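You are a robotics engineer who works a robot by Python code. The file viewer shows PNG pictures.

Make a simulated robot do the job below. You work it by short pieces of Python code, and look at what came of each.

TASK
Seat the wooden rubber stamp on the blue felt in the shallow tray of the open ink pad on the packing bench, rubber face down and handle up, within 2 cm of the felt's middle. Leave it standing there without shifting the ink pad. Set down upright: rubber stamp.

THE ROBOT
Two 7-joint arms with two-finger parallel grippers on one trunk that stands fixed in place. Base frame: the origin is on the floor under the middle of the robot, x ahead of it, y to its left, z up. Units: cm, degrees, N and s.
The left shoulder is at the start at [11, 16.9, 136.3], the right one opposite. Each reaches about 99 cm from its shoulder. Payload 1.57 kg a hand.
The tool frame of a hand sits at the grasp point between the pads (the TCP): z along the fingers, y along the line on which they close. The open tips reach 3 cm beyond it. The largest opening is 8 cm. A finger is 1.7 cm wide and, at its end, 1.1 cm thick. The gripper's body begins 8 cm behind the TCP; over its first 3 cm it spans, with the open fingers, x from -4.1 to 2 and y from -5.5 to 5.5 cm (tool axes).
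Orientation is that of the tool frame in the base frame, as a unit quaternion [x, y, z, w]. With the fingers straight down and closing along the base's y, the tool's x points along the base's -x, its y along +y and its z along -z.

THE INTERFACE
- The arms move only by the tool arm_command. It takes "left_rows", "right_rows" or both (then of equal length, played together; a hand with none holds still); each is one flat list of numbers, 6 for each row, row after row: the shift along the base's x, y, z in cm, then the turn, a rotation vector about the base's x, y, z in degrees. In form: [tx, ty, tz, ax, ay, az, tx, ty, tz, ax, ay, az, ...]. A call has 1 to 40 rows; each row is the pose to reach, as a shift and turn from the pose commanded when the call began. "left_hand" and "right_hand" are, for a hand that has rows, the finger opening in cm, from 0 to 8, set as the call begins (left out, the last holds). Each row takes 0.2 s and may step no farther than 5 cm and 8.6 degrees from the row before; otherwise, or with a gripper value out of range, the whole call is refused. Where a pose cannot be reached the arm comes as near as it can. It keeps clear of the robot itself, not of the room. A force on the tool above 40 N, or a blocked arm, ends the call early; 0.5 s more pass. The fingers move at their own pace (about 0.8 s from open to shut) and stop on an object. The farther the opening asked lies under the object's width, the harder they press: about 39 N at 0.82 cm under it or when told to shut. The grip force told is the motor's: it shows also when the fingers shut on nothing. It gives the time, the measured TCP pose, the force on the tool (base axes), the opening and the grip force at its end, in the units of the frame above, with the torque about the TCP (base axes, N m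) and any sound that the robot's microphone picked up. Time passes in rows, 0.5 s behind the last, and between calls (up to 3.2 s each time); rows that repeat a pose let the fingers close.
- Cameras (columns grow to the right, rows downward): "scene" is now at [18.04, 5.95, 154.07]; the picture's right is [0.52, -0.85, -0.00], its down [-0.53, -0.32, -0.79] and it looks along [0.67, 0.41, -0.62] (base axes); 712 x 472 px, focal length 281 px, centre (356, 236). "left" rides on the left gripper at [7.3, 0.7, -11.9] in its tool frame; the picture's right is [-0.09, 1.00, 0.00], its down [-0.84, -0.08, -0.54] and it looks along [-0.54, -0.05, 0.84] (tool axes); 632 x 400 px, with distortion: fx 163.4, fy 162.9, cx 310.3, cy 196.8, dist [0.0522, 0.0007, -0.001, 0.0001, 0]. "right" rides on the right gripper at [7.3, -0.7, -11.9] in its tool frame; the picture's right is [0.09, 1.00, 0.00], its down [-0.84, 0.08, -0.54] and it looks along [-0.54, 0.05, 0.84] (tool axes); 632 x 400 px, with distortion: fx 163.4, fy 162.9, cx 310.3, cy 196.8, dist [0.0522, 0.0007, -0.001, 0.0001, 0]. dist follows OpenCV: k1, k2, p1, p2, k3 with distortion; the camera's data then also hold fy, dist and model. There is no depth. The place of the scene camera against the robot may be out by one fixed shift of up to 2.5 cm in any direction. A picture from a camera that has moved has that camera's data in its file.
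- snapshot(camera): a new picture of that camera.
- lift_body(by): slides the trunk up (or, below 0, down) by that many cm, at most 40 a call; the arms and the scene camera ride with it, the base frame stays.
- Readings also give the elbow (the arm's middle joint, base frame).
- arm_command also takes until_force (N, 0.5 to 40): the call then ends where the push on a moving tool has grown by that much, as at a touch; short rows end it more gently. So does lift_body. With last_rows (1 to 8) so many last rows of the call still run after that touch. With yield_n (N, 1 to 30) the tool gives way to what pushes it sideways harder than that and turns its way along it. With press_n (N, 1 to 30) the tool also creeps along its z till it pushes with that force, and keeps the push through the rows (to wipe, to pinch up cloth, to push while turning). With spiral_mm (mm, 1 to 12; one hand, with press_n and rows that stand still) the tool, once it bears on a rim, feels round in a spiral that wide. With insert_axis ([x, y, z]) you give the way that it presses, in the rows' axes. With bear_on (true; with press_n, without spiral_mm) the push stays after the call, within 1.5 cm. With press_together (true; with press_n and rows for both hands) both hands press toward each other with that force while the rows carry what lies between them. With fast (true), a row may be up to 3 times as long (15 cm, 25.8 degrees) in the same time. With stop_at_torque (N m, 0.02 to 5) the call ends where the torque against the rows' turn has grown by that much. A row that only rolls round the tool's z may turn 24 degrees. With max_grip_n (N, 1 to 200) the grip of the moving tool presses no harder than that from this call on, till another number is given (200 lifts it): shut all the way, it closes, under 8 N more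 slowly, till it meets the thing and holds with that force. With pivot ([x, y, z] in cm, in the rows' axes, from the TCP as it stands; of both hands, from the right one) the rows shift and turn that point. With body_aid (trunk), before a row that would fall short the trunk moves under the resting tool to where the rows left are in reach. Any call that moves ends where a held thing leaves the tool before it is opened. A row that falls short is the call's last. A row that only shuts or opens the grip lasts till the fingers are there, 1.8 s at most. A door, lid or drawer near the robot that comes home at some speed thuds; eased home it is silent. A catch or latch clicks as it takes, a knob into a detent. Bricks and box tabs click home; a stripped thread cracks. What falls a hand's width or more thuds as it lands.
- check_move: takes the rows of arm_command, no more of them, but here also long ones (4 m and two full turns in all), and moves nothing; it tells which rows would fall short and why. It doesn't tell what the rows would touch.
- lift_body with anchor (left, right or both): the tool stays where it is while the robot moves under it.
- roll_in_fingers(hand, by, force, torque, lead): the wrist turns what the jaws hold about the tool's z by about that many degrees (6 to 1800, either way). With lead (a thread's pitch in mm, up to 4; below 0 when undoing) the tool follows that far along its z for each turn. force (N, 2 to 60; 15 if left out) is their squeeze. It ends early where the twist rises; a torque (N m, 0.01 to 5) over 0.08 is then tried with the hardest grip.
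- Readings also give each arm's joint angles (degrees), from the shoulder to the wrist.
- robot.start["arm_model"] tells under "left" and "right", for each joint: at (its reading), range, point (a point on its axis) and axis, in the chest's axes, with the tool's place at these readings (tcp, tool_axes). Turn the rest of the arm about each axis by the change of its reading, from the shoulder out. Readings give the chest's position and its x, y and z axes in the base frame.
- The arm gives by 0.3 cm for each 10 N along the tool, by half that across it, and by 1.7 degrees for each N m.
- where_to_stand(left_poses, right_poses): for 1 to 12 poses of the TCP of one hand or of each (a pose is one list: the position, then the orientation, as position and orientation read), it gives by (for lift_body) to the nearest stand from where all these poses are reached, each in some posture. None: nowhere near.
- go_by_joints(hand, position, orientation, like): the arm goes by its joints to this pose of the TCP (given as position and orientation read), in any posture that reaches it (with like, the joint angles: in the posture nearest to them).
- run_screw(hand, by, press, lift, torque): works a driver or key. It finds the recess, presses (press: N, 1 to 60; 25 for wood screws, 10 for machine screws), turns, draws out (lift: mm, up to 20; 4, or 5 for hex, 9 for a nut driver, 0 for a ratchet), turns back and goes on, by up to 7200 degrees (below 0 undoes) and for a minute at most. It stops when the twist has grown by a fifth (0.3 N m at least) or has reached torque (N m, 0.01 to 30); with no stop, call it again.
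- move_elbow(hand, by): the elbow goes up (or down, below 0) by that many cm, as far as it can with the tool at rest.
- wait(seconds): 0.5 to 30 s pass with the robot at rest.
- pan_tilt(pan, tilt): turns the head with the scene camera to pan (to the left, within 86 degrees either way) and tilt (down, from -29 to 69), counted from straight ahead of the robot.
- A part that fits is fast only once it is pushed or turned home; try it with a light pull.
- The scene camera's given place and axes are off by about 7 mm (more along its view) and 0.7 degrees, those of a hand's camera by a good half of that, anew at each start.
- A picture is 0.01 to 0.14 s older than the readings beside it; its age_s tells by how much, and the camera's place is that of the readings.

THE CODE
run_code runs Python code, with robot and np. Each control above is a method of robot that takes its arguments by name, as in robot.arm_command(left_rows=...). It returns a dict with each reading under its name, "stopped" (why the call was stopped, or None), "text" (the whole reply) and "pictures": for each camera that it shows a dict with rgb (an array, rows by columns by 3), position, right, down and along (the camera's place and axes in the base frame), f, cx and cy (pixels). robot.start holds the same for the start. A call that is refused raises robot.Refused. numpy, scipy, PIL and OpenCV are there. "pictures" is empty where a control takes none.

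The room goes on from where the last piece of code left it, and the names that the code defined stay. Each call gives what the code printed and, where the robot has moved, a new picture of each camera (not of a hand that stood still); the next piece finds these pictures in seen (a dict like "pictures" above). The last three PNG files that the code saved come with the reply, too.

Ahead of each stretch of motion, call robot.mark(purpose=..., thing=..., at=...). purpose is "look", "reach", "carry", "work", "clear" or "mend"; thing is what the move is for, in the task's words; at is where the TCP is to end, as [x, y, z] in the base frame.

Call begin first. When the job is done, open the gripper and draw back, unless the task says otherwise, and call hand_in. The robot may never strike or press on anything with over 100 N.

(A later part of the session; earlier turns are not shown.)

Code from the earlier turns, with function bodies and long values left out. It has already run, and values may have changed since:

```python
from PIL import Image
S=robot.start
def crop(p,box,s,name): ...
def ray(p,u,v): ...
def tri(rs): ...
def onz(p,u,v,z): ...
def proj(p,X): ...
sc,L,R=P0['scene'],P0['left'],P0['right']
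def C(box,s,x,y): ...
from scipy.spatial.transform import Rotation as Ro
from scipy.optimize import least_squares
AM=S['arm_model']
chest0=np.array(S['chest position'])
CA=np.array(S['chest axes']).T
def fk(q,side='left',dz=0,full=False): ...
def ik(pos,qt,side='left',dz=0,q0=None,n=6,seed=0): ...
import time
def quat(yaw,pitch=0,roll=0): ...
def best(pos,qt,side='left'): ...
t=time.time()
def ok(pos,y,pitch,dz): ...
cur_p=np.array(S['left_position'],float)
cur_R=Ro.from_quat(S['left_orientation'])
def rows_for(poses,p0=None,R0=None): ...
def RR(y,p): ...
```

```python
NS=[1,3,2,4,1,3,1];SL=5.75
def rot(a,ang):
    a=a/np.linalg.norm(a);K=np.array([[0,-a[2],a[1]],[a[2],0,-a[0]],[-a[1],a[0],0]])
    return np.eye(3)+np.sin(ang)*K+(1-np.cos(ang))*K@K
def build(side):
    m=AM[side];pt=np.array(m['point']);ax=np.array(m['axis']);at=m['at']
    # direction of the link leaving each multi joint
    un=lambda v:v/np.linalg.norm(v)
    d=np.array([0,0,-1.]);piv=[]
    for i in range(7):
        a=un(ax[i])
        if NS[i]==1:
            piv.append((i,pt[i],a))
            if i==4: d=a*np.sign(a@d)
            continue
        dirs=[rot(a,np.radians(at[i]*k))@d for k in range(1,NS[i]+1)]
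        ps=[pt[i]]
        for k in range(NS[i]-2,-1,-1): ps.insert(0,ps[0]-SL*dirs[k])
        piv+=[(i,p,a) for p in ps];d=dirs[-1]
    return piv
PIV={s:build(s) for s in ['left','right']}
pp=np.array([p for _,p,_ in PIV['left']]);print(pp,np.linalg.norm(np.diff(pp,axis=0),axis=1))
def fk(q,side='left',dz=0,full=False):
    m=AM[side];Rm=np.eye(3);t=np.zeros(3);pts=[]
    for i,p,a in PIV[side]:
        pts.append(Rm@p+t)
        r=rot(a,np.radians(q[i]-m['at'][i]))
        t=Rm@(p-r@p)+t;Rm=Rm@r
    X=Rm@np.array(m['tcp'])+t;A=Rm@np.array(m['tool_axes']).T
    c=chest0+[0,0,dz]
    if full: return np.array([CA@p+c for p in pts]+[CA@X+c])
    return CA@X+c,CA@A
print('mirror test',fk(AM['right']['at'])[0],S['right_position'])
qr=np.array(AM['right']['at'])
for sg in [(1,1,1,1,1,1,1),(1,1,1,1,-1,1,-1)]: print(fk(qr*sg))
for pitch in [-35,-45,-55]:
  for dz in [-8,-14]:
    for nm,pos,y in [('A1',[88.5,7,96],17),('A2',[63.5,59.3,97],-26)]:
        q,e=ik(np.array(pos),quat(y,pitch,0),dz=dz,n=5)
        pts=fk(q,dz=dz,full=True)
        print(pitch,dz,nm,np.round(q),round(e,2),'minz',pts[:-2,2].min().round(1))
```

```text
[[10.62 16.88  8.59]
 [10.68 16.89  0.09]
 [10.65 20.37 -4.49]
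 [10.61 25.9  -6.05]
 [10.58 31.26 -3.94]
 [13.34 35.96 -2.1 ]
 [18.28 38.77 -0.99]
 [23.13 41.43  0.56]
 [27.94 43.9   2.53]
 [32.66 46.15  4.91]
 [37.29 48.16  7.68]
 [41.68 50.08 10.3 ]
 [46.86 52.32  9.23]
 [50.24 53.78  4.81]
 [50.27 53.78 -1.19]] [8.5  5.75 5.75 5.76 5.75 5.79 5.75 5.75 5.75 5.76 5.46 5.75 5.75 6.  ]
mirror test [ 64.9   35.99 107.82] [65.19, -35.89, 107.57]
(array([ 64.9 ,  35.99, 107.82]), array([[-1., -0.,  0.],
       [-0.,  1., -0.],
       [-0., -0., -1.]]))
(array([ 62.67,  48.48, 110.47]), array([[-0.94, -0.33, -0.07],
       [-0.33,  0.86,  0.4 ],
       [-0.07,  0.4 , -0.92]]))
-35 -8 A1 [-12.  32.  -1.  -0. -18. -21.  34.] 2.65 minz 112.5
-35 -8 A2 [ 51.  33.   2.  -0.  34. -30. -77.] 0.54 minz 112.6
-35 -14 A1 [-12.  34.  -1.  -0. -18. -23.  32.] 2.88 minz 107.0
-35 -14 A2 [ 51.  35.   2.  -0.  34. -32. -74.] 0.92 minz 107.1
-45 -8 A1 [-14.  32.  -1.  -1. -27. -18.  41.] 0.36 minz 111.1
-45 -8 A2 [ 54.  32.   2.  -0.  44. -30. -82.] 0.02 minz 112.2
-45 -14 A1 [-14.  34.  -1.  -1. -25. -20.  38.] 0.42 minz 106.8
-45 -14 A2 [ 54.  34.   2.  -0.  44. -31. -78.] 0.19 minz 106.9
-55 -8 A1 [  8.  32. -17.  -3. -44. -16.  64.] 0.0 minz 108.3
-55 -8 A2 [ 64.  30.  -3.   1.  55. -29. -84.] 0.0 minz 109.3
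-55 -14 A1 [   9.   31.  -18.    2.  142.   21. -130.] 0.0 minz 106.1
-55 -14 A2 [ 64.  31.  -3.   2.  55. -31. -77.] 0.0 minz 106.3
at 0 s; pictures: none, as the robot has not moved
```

```python
def margin(pos,y,pitch,dz,q0):
    m=AM['left'];lo,hi=np.array(m['range']).T
    Rt=Ro.from_quat(quat(y,pitch)).as_matrix()
    u=np.array(pos)-[11,16.9,pos[2]];u/=np.linalg.norm(u)
    def f(x):
        X,A=fk(x[:7],'left',dz)
        return np.r_[(X-pos-u*x[7])*10,Ro.from_matrix(A@Rt.T).as_rotvec()*300,0.05*(30-x[7])]
    r=least_squares(f,np.r_[q0,0],bounds=(np.r_[lo,-30],np.r_[hi,30]),max_nfev=80)
    return round(float(r.x[7]),1)
for pitch in [-45,-50,-55,-60]:
    print(pitch,[(dz,margin(np.array([88.3,7,96.]),17,pitch,dz,[-14,32,-1,-1,-27,-18,41]),margin(np.array([63.5,59.3,97.]),-26,pitch,dz,[54,32,2,0,44,-30,-82])) for dz in [0,-4,-8,-12,-16]])
```

```text
-45 [(0, -1.1, -0.7), (-4, -0.5, -0.2), (-8, -0.2, -0.0), (-12, -0.2, -0.1), (-16, -0.5, -0.6)]
-50 [(0, -0.1, -0.7), (-4, 0.5, -0.1), (-8, 0.9, 0.1), (-12, 1.1, 0.2), (-16, 0.8, -0.1)]
-55 [(0, 0.6, -0.9), (-4, 1.4, -0.2), (-8, 1.9, 0.2), (-12, 2.2, 0.3), (-16, 2.1, 0.3)]
-60 [(0, 1.2, -1.2), (-4, 2.1, -0.3), (-8, 2.7, 0.0), (-12, 3.1, 0.3), (-16, 3.2, 0.4)]
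at 0 s; pictures: none, as the robot has not moved
```

```python
print([(y,margin(np.array([88.3,7,96.]),y,-55,-8,[-14,32,-1,-1,-27,-18,41])) for y in [14,17,20,23,26]])
print([(y,margin(np.array([63.5,59.3,97.]),y,-55,-8,[54,32,2,0,44,-30,-82])) for y in [-26,-23,-20,-17,-14]])
def ikn(pos,Rr,dz,qref,w=0.02):
    m=AM['left'];lo,hi=np.array(m['range']).T;Rt=Rr.as_matrix()
    def f(q):
        X,A=fk(q,'left',dz)
        return np.r_[(X-pos)*5,Ro.from_matrix(A@Rt.T).as_rotvec()*150,w*(q-qref)*np.array(NS)]
    r=least_squares(f,np.clip(qref,lo+.01,hi-.01),bounds=(lo,hi),max_nfev=80)
    return r.x,np.linalg.norm(r.fun[:6])/5
qs=np.array(S['left_joint angles'],float)
qp,e=ikn(np.array([84.5,5.7,104]),RR(20,-55),-8,np.array([8,33,-17,0,-44,-18,64.]));print(qp,e)
path=[]
for s in np.linspace(0,1,11):
    X,A=fk(qs+(qp-qs)*s,dz=-8);path.append((X,Ro.from_matrix(A)))
    print(round(s,1),X,A[:,2],A[:,1])
o=np.array([0,0,8])
W=[(X+o,Rr) for X,Rr in path[1:]]+[([86.5,6.4,99.5]+o,RR(20,-55)),([88.3,7,96]+o,RR(20,-55)),([88,7,101]+o,RR(20,-55)),([86,25,103]+o,RR(8,-55)),([77,45,103]+o,RR(-8,-55)),([63.5,59.3,102]+o,RR(-21,-55)),([63.5,59.3,97]+o,RR(-21,-55)),([59,61,103]+o,RR(-21,-55))]
print(robot.check_move(left_rows=rows_for(W))['text'])
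```

```text
[(14, 2.5), (17, 1.9), (20, 1.3), (23, 0.7), (26, -0.1)]
[(-26, 0.2), (-23, 1.3), (-20, 2.5), (-17, 3.4), (-14, 4.5)]
[ 22.49  34.11 -28.9    0.21 -36.8  -22.55  62.83] 0.004118394658831144
0.0 [ 50.76  53.83 102.87] [ 0. -0. -1.] [ 0.  1. -0.]
0.1 [ 55.4   52.1  102.06] [ 0.03  0.08 -1.  ] [-0.09  0.99  0.08]
0.2 [ 59.96  49.8  101.46] [ 0.07  0.17 -0.98] [-0.17  0.97  0.15]
0.3 [ 64.4   46.89 101.08] [ 0.12  0.24 -0.96] [-0.24  0.95  0.21]
0.4 [ 68.66  43.3  100.94] [ 0.19  0.31 -0.93] [-0.3   0.92  0.25]
0.5 [ 72.67  38.99 101.03] [ 0.27  0.37 -0.89] [-0.36  0.9   0.26]
0.6 [ 76.33  33.91 101.34] [ 0.37  0.4  -0.84] [-0.4   0.88  0.25]
0.7 [ 79.5   28.02 101.83] [ 0.47  0.41 -0.78] [-0.42  0.88  0.21]
0.8 [ 82.04  21.33 102.47] [ 0.57  0.4  -0.72] [-0.42  0.89  0.16]
0.9 [ 83.77  13.86 103.21] [ 0.68  0.35 -0.65] [-0.4   0.91  0.08]
1.0 [ 84.5   5.7 104. ] [ 0.77  0.28 -0.57] [-0.34  0.94  0.  ]
every row is in reach
at 0 s; pictures: scene
```

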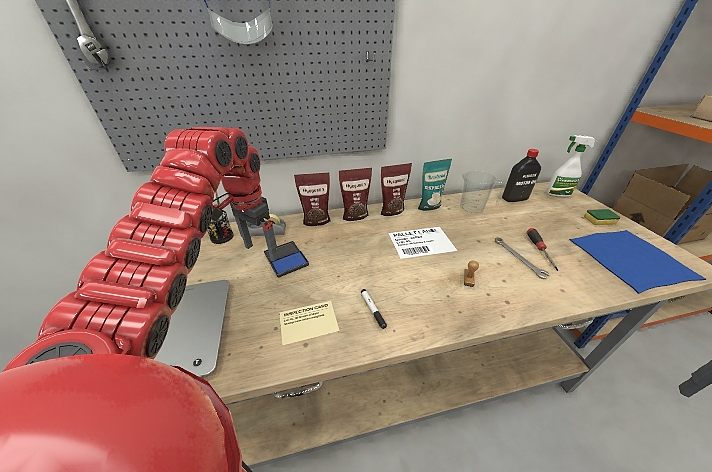

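```python
robot.mark(purpose='reach',thing='rubber stamp',at=[51,53.9,102.7])
r=robot.lift_body(by=-8)
print(r['text'])
```

```text
time: 1.7
left_position: [50.95, 53.87, 102.66]
left_orientation: [0.0, 1.0, 0.0, -0.001]
left_force: [0.0, 0.9, -0.5]
left_torque: [0.03, 0.01, 0.01]
left_grip_width: 8.01
left_gripper_force: 0.1
left_joint angles: [90.3, 37.1, -29.2, 4.7, 20.8, -39.6, -23.4]
left_elbow: [33.05, 46.17, 124.54]
right_position: [65.19, -35.87, 99.58]
right_orientation: [-0.001, 1.0, 0.0, -0.001]
right_force: [-0.5, 0.5, 0.7]
right_torque: [-0.03, 0.01, -0.02]
right_grip_width: 8.02
right_gripper_force: 0.0
right_joint angles: [56.4, 35.3, -23.7, 3.5, 12.9, -38.2, -4.7]
right_elbow: [45.79, -34.06, 122.57]
trunk travel left (down, up): [-59.6, 29.4]
chest position: [0.33, 0.01, 119.66]
chest axes: [[1.0, 0.0, -0.0027], [0.0, 1.0, -0.0004], [0.0027, 0.0004, 1.0]]
head pan, tilt: [31.5, 37.8]
at 2 s; pictures: scene, right, left
```

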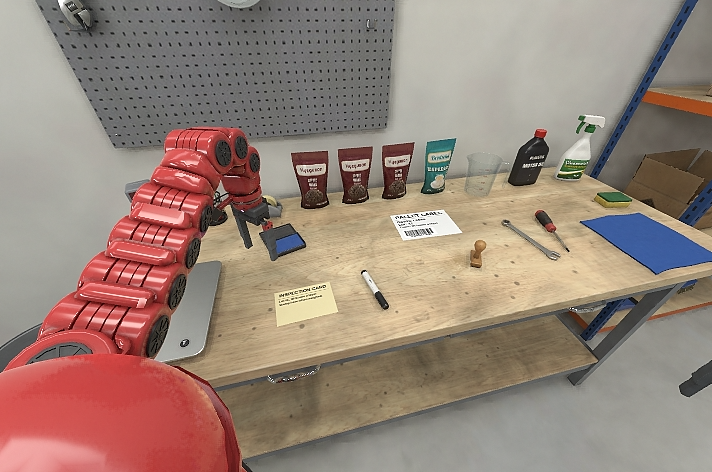

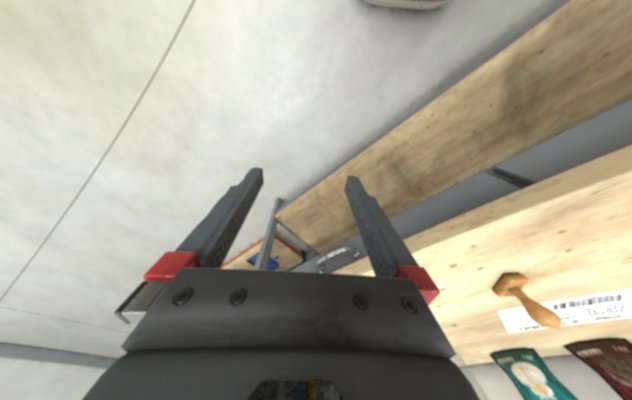

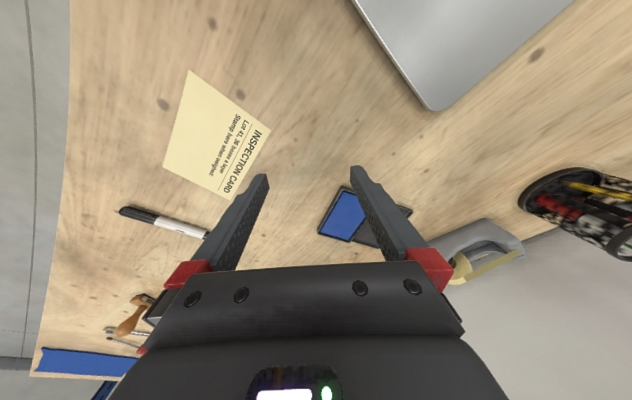

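```python
P1={k:seen[k] for k in seen}
last=r
crop(P1['left'],(305,170,425,260),8,'a.png')
crop(P1['scene'],(450,225,510,285),14,'b.png')
crop(P1['right'],(485,260,575,335),11,'c.png')
```

```text
at 2 s; pictures: a.png, b.png, c.png
```

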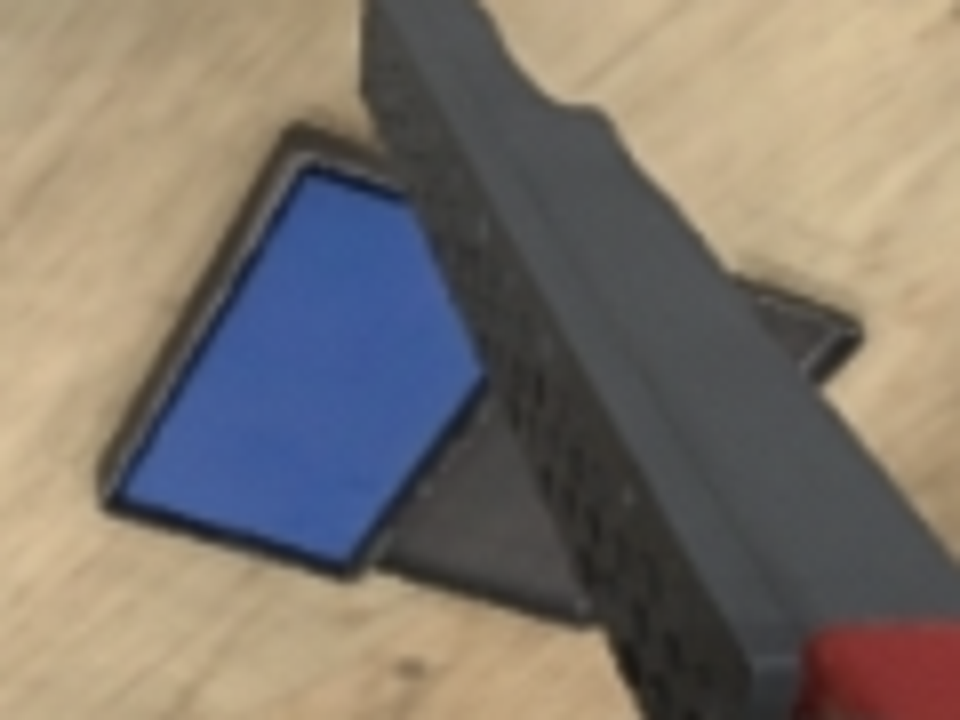

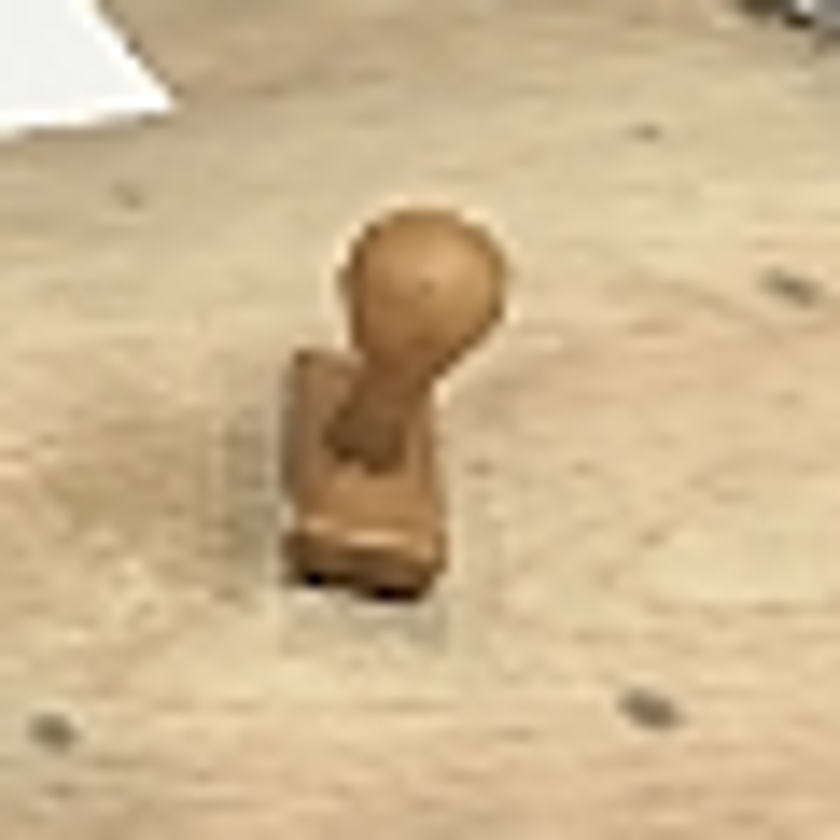

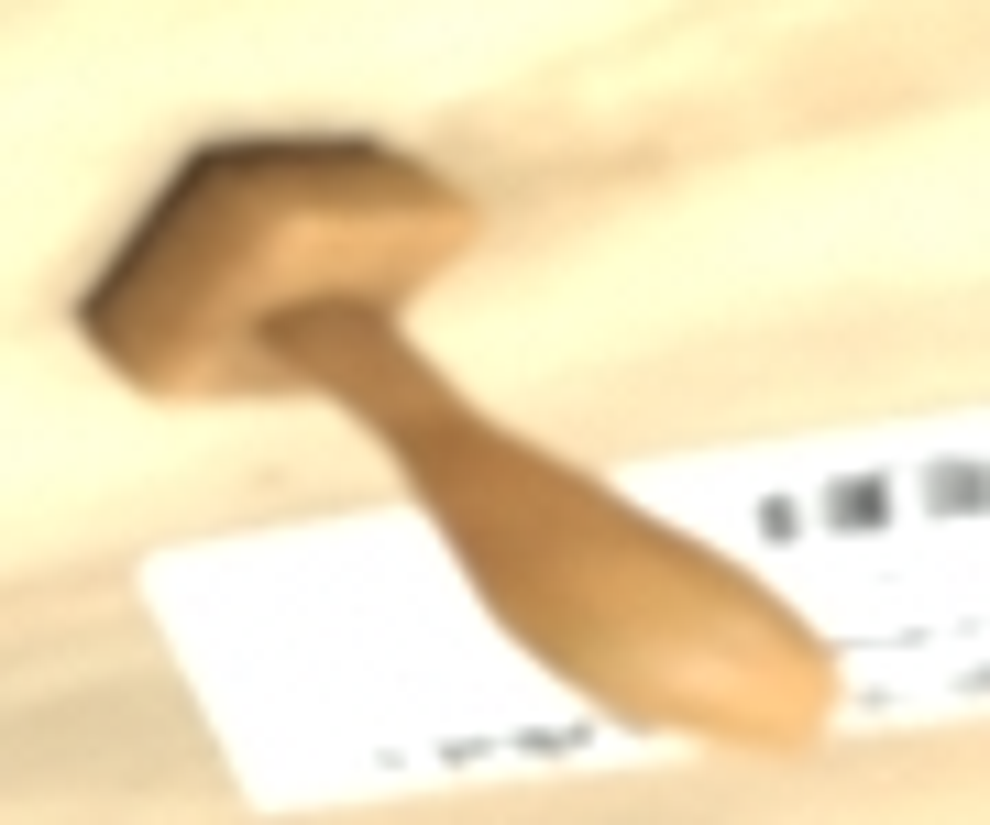

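```python
L1=P1['left']
for n,a,b in [('nl',(330,188),(309,171)),('nr',(165,520),(120,494)),('fr',(373,588),(347,562))]:
    print(n,tri([ray(L,*C((300,150),9,*a)),ray(L1,*C((305,170),8,*b))]),onz(L1,*C((305,170),8,*b),91.5))
print('top',tri([ray(P1['right'],*C((485,260),11,800,710)),ray(P1['scene'],*C((450,225),14,430,260))]))
for a in [(442,545),(295,528),(298,352)]: print('sc',onz(P1['scene'],*C((450,225),14,*a),92.3))
from scipy.spatial.transform import Slerp
from scipy.interpolate import CubicSpline
cur_p=np.array(last['left_position'],float);cur_R=Ro.from_quat(last['left_orientation'])
def ease(n): 
    s=np.arange(1,n+1)/n; return 0.5*s+0.5*(3*s**2-2*s**3)
def steps(W):
    ps=[cur_p]+[np.array(w[0]) for w in W];Rs=[cur_R]+[w[1] for w in W]
    return max(np.linalg.norm(np.diff(ps,axis=0),axis=1)),max(np.degrees((b*a.inv()).magnitude()) for a,b in zip(Rs[:-1],Rs[1:]))
def move(W,**k):
    global cur_p,cur_R,last
    r=robot.arm_command(left_rows=rows_for(W),**k);last=r
    if r['stopped']: cur_p=np.array(r['left_position'],float);cur_R=Ro.from_quat(r['left_orientation'])
    else: cur_p=np.array(W[-1][0],float);cur_R=W[-1][1]
    print(r['text']);return r
W=[]
for s in ease(18):
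    X,A=fk(qs+(qp-qs)*s,dz=-8);W.append((X+[0,0,2.5*np.sin(np.pi*s)],Ro.from_matrix(A)))
print(steps(W));c=robot.check_move(left_rows=rows_for(W))['text'];print(c)
if c.startswith('every'):
    robot.mark(purpose='reach',thing='rubber stamp',at=[84.5,5.7,104])
    move(W,left_hand=8)
```

```text
nl (array([57.32, 58.58, 92.17]), [0.01, 0.01]) [57.73 58.68 91.5 ]
nr (array([66.95, 54.31, 91.03]), [0.03, 0.03]) [66.49 54.28 91.5 ]
fr (array([69.55, 59.83, 91.29]), [0.03, 0.03]) [69.32 59.81 91.5 ]
top (array([88.18,  7.96, 96.77]), [0.65, 0.65])
sc [84.28  6.02 92.3 ]
sc [83.26  8.62 92.3 ]
sc [88.75  9.89 92.3 ]
(np.float64(4.490452350097966), np.float64(4.764435935567719))
every row is in reach
time: 7.1
left_position: [84.26, 5.6, 104.16]
left_orientation: [-0.155, 0.873, 0.081, 0.454]
left_force: [0.2, 0.1, -0.1]
left_torque: [0.0, 0.0, 0.02]
left_grip_width: 8.01
left_gripper_force: 0.0
left_joint angles: [24.2, 36.3, -30.0, -0.4, -31.1, -22.8, 63.0]
left_elbow: [47.89, 8.28, 118.25]
right_position: [65.21, -36.07, 99.7]
right_orientation: [-0.001, 1.0, 0.0, -0.002]
right_force: [0.6, 0.3, 0.5]
right_torque: [-0.01, -0.01, 0.01]
right_grip_width: 8.02
right_gripper_force: 0.1
right_joint angles: [54.8, 36.7, -22.3, 2.9, 15.6, -38.5, -5.1]
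right_elbow: [45.53, -34.21, 122.46]
left joints allow a turn about the tool's z of: [230.0, -140.0]
trunk travel left (down, up): [-57.3, 31.7]
chest position: [0.41, -0.16, 117.45]
chest axes: [[1.0, 0.0, -0.0035], [0.0, 1.0, 0.0009], [0.0035, -0.0009, 1.0]]
head pan, tilt: [31.5, 37.8]
at 7 s; pictures: scene, left
```

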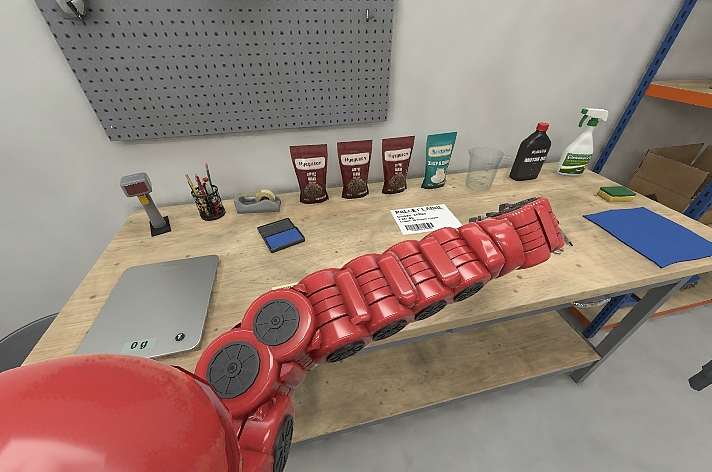

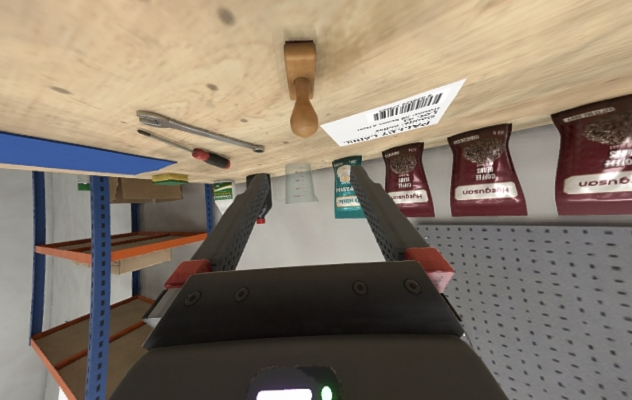

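```python
P2={k:seen[k] for k in seen}
L2=P2['left'];print({a:b for a,b in L2.items() if a!='rgb'})
crop(L2,(260,30,350,145),8,'a.png')
crop(P2['scene'],(245,205,320,262),12,'b.png')
crop(L1,(100,280,170,350),12,'c.png')
```

```text
{'position': array([ 70.94,   1.62, 104.9 ]), 'right': array([-0.29,  0.95,  0.08]), 'down': array([ 0.06, -0.06,  1.  ]), 'along': array([ 0.95,  0.3 , -0.04]), 'f': 163.4, 'cx': 310.3, 'cy': 196.8, 'fy': 162.9, 'dist': array([ 0.05,  0.  , -0.  ,  0.  ,  0.  ]), 'model': 'radial', 'age_s': 0.03}
at 7 s; pictures: a.png, b.png, c.png
```

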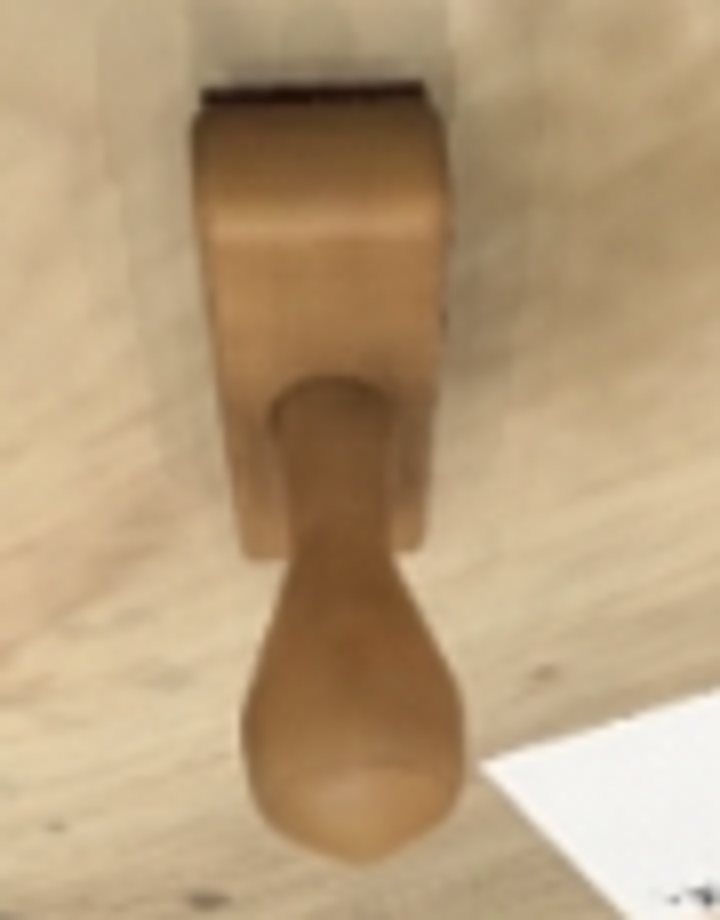

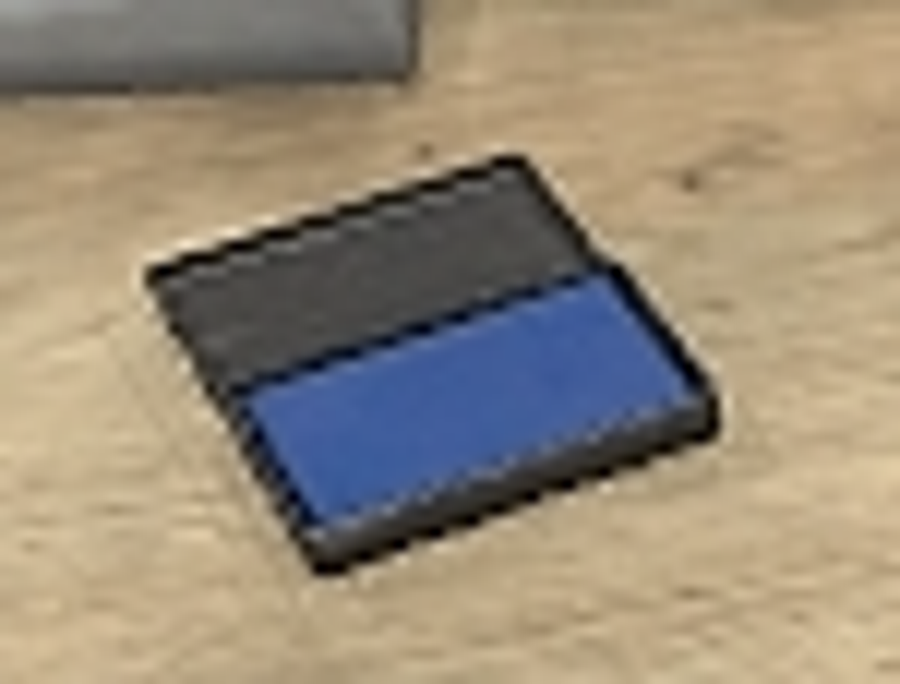

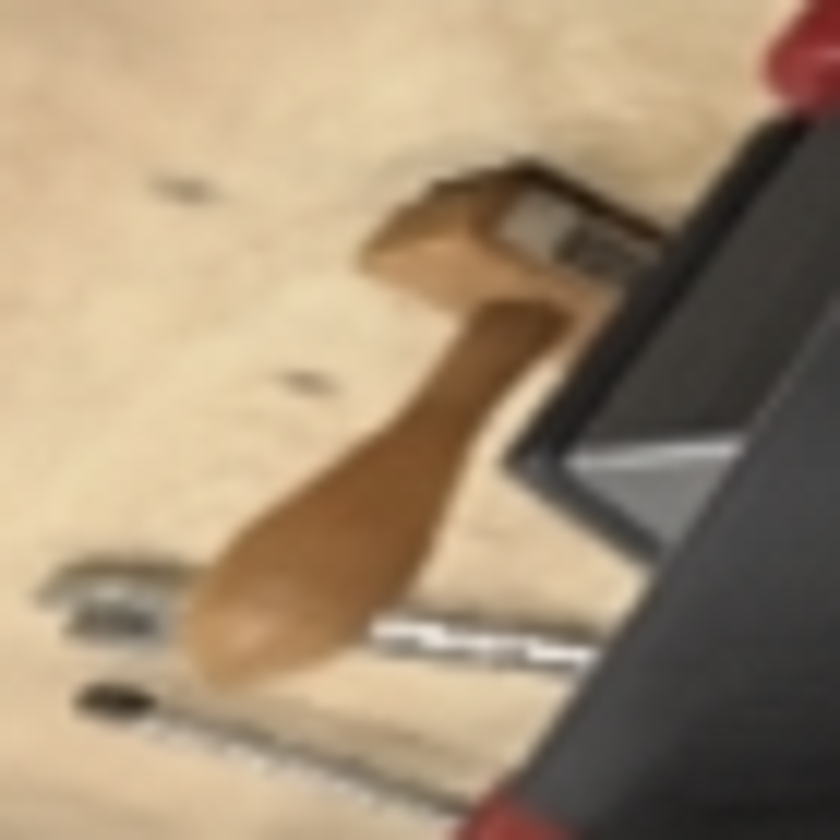

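```python
R1=P1['right'];sc1=P1['scene'];sc2=P2['scene']
cL2=lambda x,y:C((260,30),8,x,y); cL1=lambda x,y:C((100,280),12,x,y); cR1=lambda x,y:C((485,260),11,x,y); cS1=lambda x,y:C((450,225),14,x,y); cS2=lambda x,y:C((245,205),12,x,y)
obs={ # name: (on bench?, [(cam,pic,uv)])
'rubL':(1,[('L',L2,cL2(425,82)),('L',L1,cL1(525,160)),('R',R1,cR1(370,135))]),
'rubR':(1,[('L',L2,cL2(202,90)),('R',R1,cR1(200,145)),('S',sc1,cS1(415,600))]),
'labBR':(1,[('L',L2,cL2(481,765)),('R',R1,cR1(135,565)),('S',sc1,cS1(178,108)),('S',sc,C((380,215),10,775,355)),('R',R,C((460,240),8,68,312))]),
'labBL':(1,[('L',L2,(465.5,79.5)),('S',sc,C((380,215),10,205,437)),('R',R,C((460,240),8,918,90))]),
'k1':(1,[('L',L2,(226,16)),('L',L1,cL1(183,188)),('S',sc1,cS1(648,710)),('S',sc,C((440,240),14,675,765)),('L',L,C((130,250),12,160,207))]),
'k2':(1,[('L',L2,(212,87)),('L',L1,cL1(305,381)),('S',sc1,cS1(792,288)),('L',L,C((130,250),12,243,399))]),
'k3':(1,[('L',L2,cL2(545,674)),('S',sc1,cS1(127,194)),('R',R1,cR1(270,475))]),
'top':(0,[('L',L2,cL2(360,855)),('L',L1,cL1(215,675)),('R',R1,cR1(815,730)),('S',sc1,cS1(432,245))]),
'fnl':(0,[('L',L,C((300,150),9,330,188)),('L',L1,C((305,170),8,309,171)),('S',sc2,cS2(322,535))]),
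'fnr':(0,[('L',L,C((300,150),9,165,520)),('L',L1,C((305,170),8,120,494)),('S',sc2,cS2(697,395))]),
'ffr':(0,[('L',L,C((300,150),9,373,588)),('L',L1,C((305,170),8,347,562)),('S',sc2,cS2(603,275))]),
}
for n,a,b in [('TL',(68,228),(696,428)),('TR',(428,146),(453,840)),('BR',(485,353),(92,635)),('BL',(86,457),(281,102)),('knot',(40,340),(540,231)),('knot2',(249,456),(132,288))]:
    obs['c'+n]=(1,[('S',sc,C((270,280),7,*a)),('L',L,C((180,60),7,*b))])
def adj(p,x):
    B=np.array([p['right'],p['down'],p['along']]).T
    B2=B@Ro.from_rotvec(np.radians(x[3:6])).as_matrix()
    q=dict(p);q['position']=p['position']+B@x[:3];q['right'],q['down'],q['along']=B2.T;return q
ci={'S':0,'L':6,'R':12}
def BA(obs):
    names=list(obs)
    X0=np.array([tri([ray(p,*uv) for _,p,uv in obs[n][1]])[0] for n in names])
    def f(x):
        X=x[19:].reshape(-1,3);r=[x[0:3]/1.5,x[3:6]/.7,x[6:9]/.3,x[9:12]/.4,x[12:15]/.3,x[15:18]/.4]
        for n,Xi in zip(names,X):
            for c,p,uv in obs[n][1]: r.append((proj(adj(p,x[ci[c]:ci[c]+6]),Xi)-uv)/(2 if n=='top' else .8))
            if obs[n][0]: r.append([(Xi[2]-x[18])/.05])
        return np.concatenate(r)
    r=least_squares(f,np.r_[np.zeros(18),90.5,X0.ravel()],loss='soft_l1')
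    print('cams',r.x[:18].reshape(3,6),'bench',r.x[18],'rms',np.sqrt(np.mean(r.fun**2)))
    return r.x,dict(zip(names,r.x[19:].reshape(-1,3)))
xb,PT=BA(obs)
for n in PT: print(n,PT[n])
A2=adj(L2,xb[6:12]);zb=xb[18]
ax=PT['top']
def onplane(p,uv,pt,n):
    o,d=ray(p,*uv);return o+d*((pt-o)@n)/(d@n)
nrm=np.array([np.cos(np.radians(18)),np.sin(np.radians(18)),0])
for uv in [(242,725),(464,720),(292,545),(388,545),(272,415),(396,410),(360,865)]: print(uv,onplane(A2,cL2(*uv),ax,nrm))
for uv in [(205,235),(445,225),(243,558),(425,550)]: print(uv,onz(A2,*cL2(*uv),zb+2))
```

```text
cams [[ 0.52  0.09 -1.51  0.22  0.21  0.1 ]
 [-0.08  0.09  0.15 -0.16  0.06  0.1 ]
 [ 0.08 -0.11  0.1   0.19  0.25  0.03]] bench 90.1874840574596 rms 1.8830208507963462
rubL [85.03  7.29 90.19]
rubR [85.68  4.86 90.19]
labBR [100.25  13.53  90.18]
labBL [86.24 29.02 90.19]
k1 [84.96  0.28 90.18]
k2 [93.21 -2.71 90.19]
k3 [96.18 13.57 90.18]
top [87.7   6.77 97.8 ]
fnl [58.08 58.66 91.15]
fnr [67.01 54.24 91.23]
ffr [69.76 59.76 91.32]
cTL [47.93 48.62 90.19]
cTR [58.78 38.77 90.19]
cBR [51.8  31.12 90.19]
cBL [40.93 40.97 90.19]
cknot [43.58 45.88 90.19]
cknot2 [44.01 36.08 90.19]
(242, 725) [88.19  5.26 95.95]
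(464, 720) [87.27  8.08 96.14]
(292, 545) [87.92  6.08 93.63]
(388, 545) [87.53  7.29 93.74]
(272, 415) [87.96  5.96 91.91]
(396, 410) [87.45  7.52 91.99]
(360, 865) [87.75  6.62 97.95]
(205, 235) [85.23  4.66 92.19]
(445, 225) [84.55  7.21 92.19]
(243, 558) [90.49  5.98 92.19]
(425, 550) [89.81  8.68 92.19]
at 7 s; pictures: none, as the robot has not moved
```

```python
for n in obs:
    e=[(c,np.round(proj(adj(p,xb[ci[c]:ci[c]+6]),PT[n])-uv,1).tolist()) for c,p,uv in obs[n][1]]
    if max(np.abs(v).max() for _,v in e)>1.5: print(n,e)
def sync():
    global cur_p,cur_R
    cur_p=np.array(last['left_position'],float);cur_R=Ro.from_quat(last['left_orientation'])
sync();print((RR(20,-55)*cur_R.inv()).as_rotvec(degrees=True))
G=np.array([87.62,6.68,96.0])
sl=Slerp([0,1],Ro.concatenate([cur_R,RR(20,-55)]))
W=[(cur_p+(G-cur_p)*s,sl(s)) for s in ease(7)]
c=robot.check_move(left_rows=rows_for(W))['text'];print(c)
if c.startswith('every'):
    robot.mark(purpose='reach',thing='rubber stamp',at=G.tolist())
    move(W,left_hand=5.5)
```

```text
k2 [('L', [0.5, 0.1]), ('L', [0.1, -0.1]), ('S', [5.2, 16.4]), ('L', [-0.1, 0.0])]
[-0.02 -0.05 -0.16]
every row is in reach
time: 9.2
left_position: [87.69, 6.85, 95.94]
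left_orientation: [-0.154, 0.873, 0.081, 0.455]
left_force: [-0.1, 0.0, 0.3]
left_torque: [0.03, -0.02, 0.04]
left_grip_width: 5.51
left_gripper_force: 0.0
left_joint angles: [11.4, 32.7, -20.3, -2.1, -43.1, -18.6, 65.6]
left_elbow: [50.3, 7.55, 113.11]
right_position: [65.21, -36.08, 99.7]
right_orientation: [-0.001, 1.0, 0.0, -0.001]
right_force: [-0.4, 0.0, -0.1]
right_torque: [0.01, -0.01, 0.0]
right_grip_width: 8.02
right_gripper_force: 0.0
right_joint angles: [54.9, 36.7, -22.4, 3.0, 15.6, -38.5, -5.1]
right_elbow: [45.56, -34.47, 122.32]
left joints allow a turn about the tool's z of: [250.0, -130.0]
trunk travel left (down, up): [-57.3, 31.7]
chest position: [0.42, -0.17, 117.45]
chest axes: [[1.0, 0.0, -0.0035], [0.0, 1.0, 0.0009], [0.0035, -0.0009, 1.0]]
head pan, tilt: [31.5, 37.8]
at 9 s; pictures: scene, left
```

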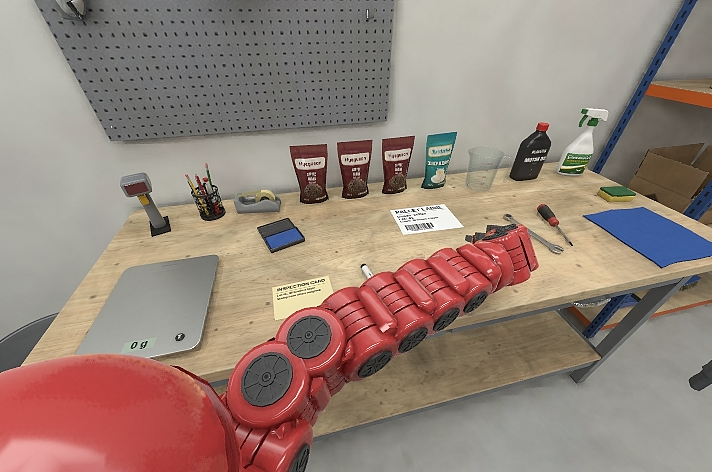

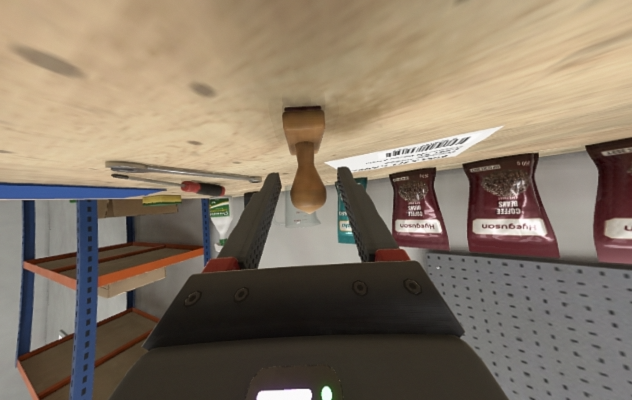

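```python
L3=seen['left']
crop(L3,(250,95,370,235),7,'a.png')
A3=adj(L3,xb[6:12])
Tp=np.array(last['left_position']);TR=Ro.from_quat(last['left_orientation']).as_matrix()
im=Image.open('a.png');from PIL import ImageDraw
d=ImageDraw.Draw(im)
def dot(d,uv,box,s,col):
    x,y=(uv[0]+.5-box[0])*s,(uv[1]+.5-box[1])*s;d.ellipse([x-3,y-3,x+3,y+3],fill=col)
for v in [(0,0,0),(0,2.75,0),(0,-2.75,0),(.85,2.75,3),(.85,-2.75,3),(-.85,2.75,3),(-.85,-2.75,3)]: dot(d,proj(A3,Tp+TR@np.array(v)),(250,95),7,'lime')
for n in ['rubL','rubR','top','labBR']: dot(d,proj(A3,PT[n]),(250,95),7,'cyan')
im.save('a.png')
```

```text
at 9 s; pictures: a.png
```

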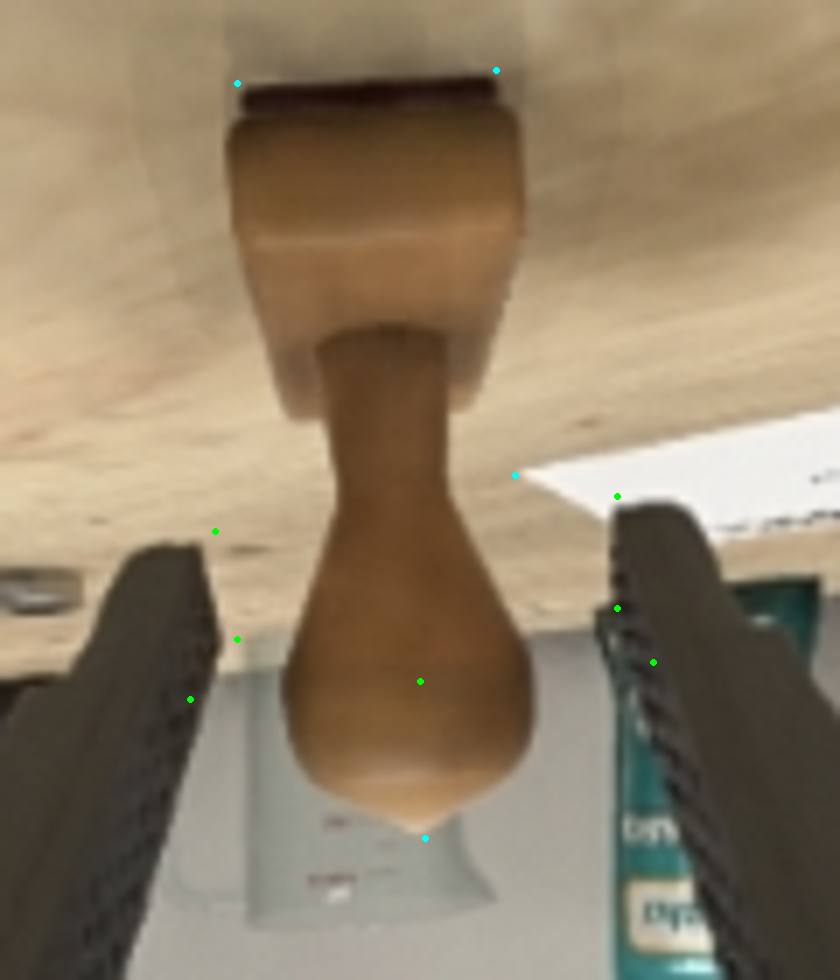

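```python
robot.mark(purpose='reach',thing='rubber stamp',at=G.tolist())
move([(cur_p,cur_R)],left_hand=0,max_grip_n=18)
```

```text
time: 11.2
left_position: [87.72, 6.82, 95.9]
left_orientation: [-0.152, 0.874, 0.079, 0.454]
left_force: [0.8, -1.1, 0.5]
left_mean force: [-0.22, -0.14, 0.19]
left_torque: [0.03, 0.01, 0.01]
left_grip_width: 3.0
left_gripper_force: 19.1
left_joint angles: [11.9, 32.7, -20.7, -2.2, -43.0, -18.5, 65.6]
left_elbow: [50.43, 7.74, 113.27]
right_position: [65.21, -36.09, 99.7]
right_orientation: [-0.001, 1.0, 0.0, -0.001]
right_force: [-0.3, 0.0, 0.1]
right_mean force: [0.11, -0.04, 0.16]
right_torque: [0.01, 0.01, 0.0]
right_grip_width: 8.02
right_gripper_force: 0.0
right_joint angles: [54.9, 36.7, -22.4, 2.9, 15.6, -38.5, -5.1]
right_elbow: [45.37, -34.48, 122.22]
left joints allow a turn about the tool's z of: [250.0, -130.0]
trunk travel left (down, up): [-57.3, 31.7]
chest position: [0.41, -0.17, 117.45]
chest axes: [[1.0, 0.0, -0.0035], [0.0, 1.0, 0.001], [0.0035, -0.001, 1.0]]
head pan, tilt: [31.5, 37.8]
at 11 s; pictures: scene, left
```

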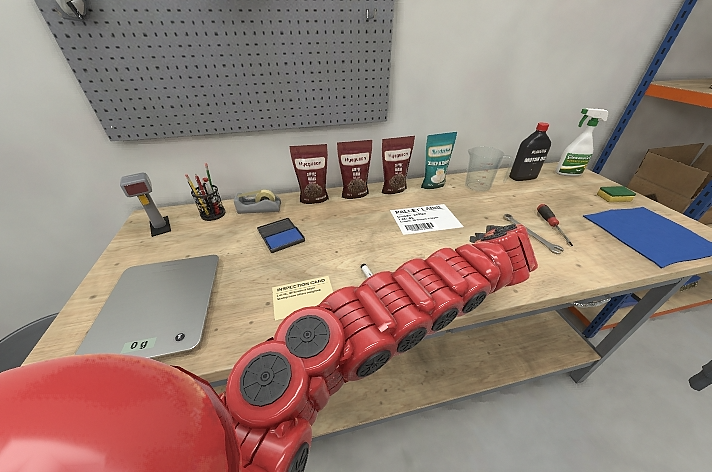

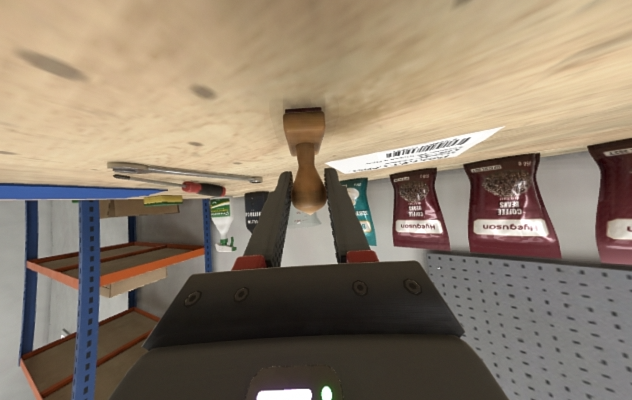

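```python
L4=seen['left'];grasp=last
obs['k2']=(1,[o for o in obs['k2'][1] if o[0]!='S'])
cL3=lambda x,y:C((250,95),7,x,y)
obs['rubL'][1].append(('L',L3,cL3(497,77)));obs['rubR'][1].append(('L',L3,cL3(240,89)));obs['top'][1].append(('L',L3,cL3(418,832)));obs['labBR'][1].append(('L',L3,cL3(518,472)))
obs['scale']=(0,[('L',L,(403,105)),('L',L1,(436,111)),('S',sc2,(218,255.5))])
xb,PT=BA(obs)
for n in ['rubL','rubR','top','fnl','fnr','ffr','scale']: print(n,PT[n])
F=(PT['fnl']+PT['ffr'])/2;u=PT['fnr']-PT['fnl'];v=PT['ffr']-PT['fnr']
print(F,np.degrees(np.arctan2(u[1],u[0])),np.degrees(np.arctan2(v[1],v[0]))-90,np.linalg.norm(u),np.linalg.norm(v))
sync()
R_g=cur_R;p_g=cur_p.copy()
sh=np.array([11,16.9])
H=np.array([F[0],F[1],99.8]);DY=-41
az0,az1=[np.arctan2(*(p[:2]-sh)[::-1]) for p in (p_g,H)];r0,r1=[np.linalg.norm(p[:2]-sh) for p in (p_g,H)]
def carry(t):
    s=np.clip((t-0.06)/0.9,0,1);s=3*s**2-2*s**3
    az=az0+(az1-az0)*s;r=r0+(r1-r0)*s+4*s*(1-s)*3.2
    sm=lambda x:(lambda y:3*y*y-2*y**3)(np.clip(x,0,1))
    z=p_g[2]+(102.5-p_g[2])*sm(t/.25)+(H[2]-102.5)*sm((t-.72)/.28)
    return np.r_[sh+r*np.array([np.cos(az),np.sin(az)]),z],Ro.from_euler('z',DY*s,degrees=True)*R_g
W=[carry(t) for t in np.arange(1,25)/24]
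q=np.array(last['left_joint angles'],float)
for i,(p,Rr) in enumerate(W):
    q,e=ikn(p,Rr,-10.28,q)
    if i%2: print(p,q.round(),round(e,2),fk(q,dz=-10.28,full=True)[:-2,2].min().round(1))
print(steps(W),robot.check_move(left_rows=rows_for(W+[(H-[0,0,3],W[-1][1])]))['text'])
```

```text
cams [[ 0.84 -0.12 -1.5   0.23 -0.03  0.1 ]
 [-0.05  0.12  0.22 -0.36  0.1   0.15]
 [ 0.09 -0.06  0.11  0.12  0.31  0.08]] bench 90.27438516763232 rms 0.30314783415415936
rubL [85.14  7.36 90.29]
rubR [85.79  4.94 90.28]
top [87.82  6.79 97.86]
fnl [58.1  58.65 91.42]
fnr [67.02 54.27 91.45]
ffr [69.71 59.74 91.59]
scale [47.66 69.09 92.07]
[63.9  59.2  91.51] -26.19860687390718 -26.186301406707123 9.936582009981457 6.102510248162487
[87.74  6.94 97.61] [ 10.  33. -19.  -2. -41. -19.  63.] 0.0 110.0
[ 88.1    9.21 100.79] [ 16.  35. -22.  -2. -34. -19.  58.] 0.0 110.7
[ 88.52  13.94 102.5 ] [ 27.  36. -25.  -2. -26. -17.  50.] 0.0 111.0
[ 88.37  20.54 102.5 ] [ 40.  35. -28.  -1. -16. -16.  37.] 0.0 110.9
[ 87.09  28.28 102.5 ] [ 53.  35. -29.  -0.  -2. -15.  17.] 0.0 110.8
[ 84.39  36.3  102.5 ] [ 64.  33. -29.   1.  14. -15.  -6.] 0.0 110.4
[ 80.38  43.76 102.5 ] [ 71.  32. -27.   3.  28. -18. -28.] 0.0 110.1
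[ 75.55  49.98 102.5 ] [ 75.  31. -23.   3.  39. -21. -44.] 0.0 109.9
[ 70.68  54.6  102.41] [ 77.  31. -19.   3.  47. -24. -55.] 0.0 109.9
[ 66.63  57.56 101.53] [ 78.  31. -16.   3.  51. -27. -64.] 0.0 109.9
[ 64.25  59.   100.38] [ 79.  31. -14.   3.  53. -28. -69.] 0.0 109.8
[63.9 59.2 99.8] [ 79.  31. -14.   3.  53. -28. -70.] 0.0 109.8
(np.float64(4.276369186873055), np.float64(2.8435378880251916)) every row is in reach
at 11 s; pictures: scene
```

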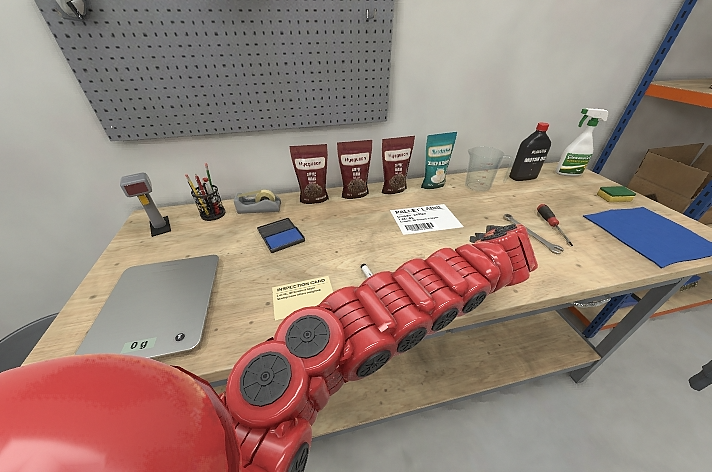

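```python
robot.mark(purpose='carry',thing='rubber stamp',at=H.tolist())
r=move(W)
```

```text
time: 13.6
left_position: [88.19, 22.85, 102.47]
left_orientation: [-0.072, 0.884, 0.04, 0.46]
left_force: [0.6, -0.8, -0.3]
left_torque: [0.01, -0.02, 0.0]
left_grip_width: 1.72
left_gripper_force: 0.0
left_joint angles: [44.8, 37.7, -29.4, -3.2, -7.9, -13.3, 34.1]
left_elbow: [48.53, 22.73, 118.7]
right_position: [65.18, -36.12, 99.55]
right_orientation: [-0.001, 1.0, 0.001, -0.002]
right_force: [0.7, 0.0, 0.1]
right_torque: [0.06, 0.06, 0.01]
right_grip_width: 8.02
right_gripper_force: 0.0
right_joint angles: [54.8, 36.7, -22.3, 2.9, 15.6, -38.5, -5.1]
right_elbow: [45.37, -34.48, 122.22]
left joints allow a turn about the tool's z of: [200.0, -160.0]
trunk travel left (down, up): [-57.3, 31.7]
chest position: [0.56, -0.2, 117.38]
chest axes: [[1.0, 0.0008, -0.004], [-0.0008, 1.0, 0.0021], [0.004, -0.0021, 1.0]]
head pan, tilt: [31.5, 37.8]
stopped in row 11 (left hand): the held thing left the tool; the commanded pose is now the measured one
at 14 s; pictures: scene, left
```

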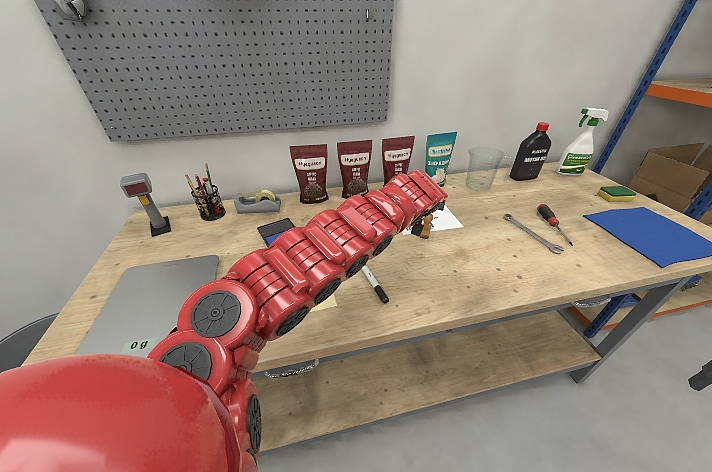

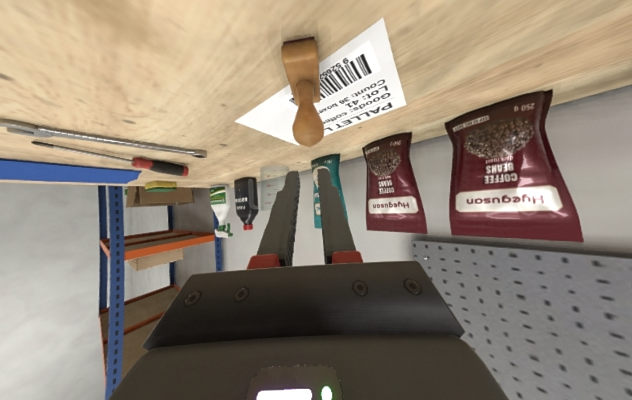

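```python
L5a=seen['left']
L5=robot.snapshot(camera='left')['pictures']['left']
sc5=robot.snapshot(camera='scene')['pictures']['scene']
crop(L5,(255,25,365,160),7,'a.png')
crop(sc5,(390,195,470,255),12,'b.png')
crop(L4,(250,95,370,235),7,'c.png')
```

```text
at 14 s; pictures: a.png, b.png, c.png
```

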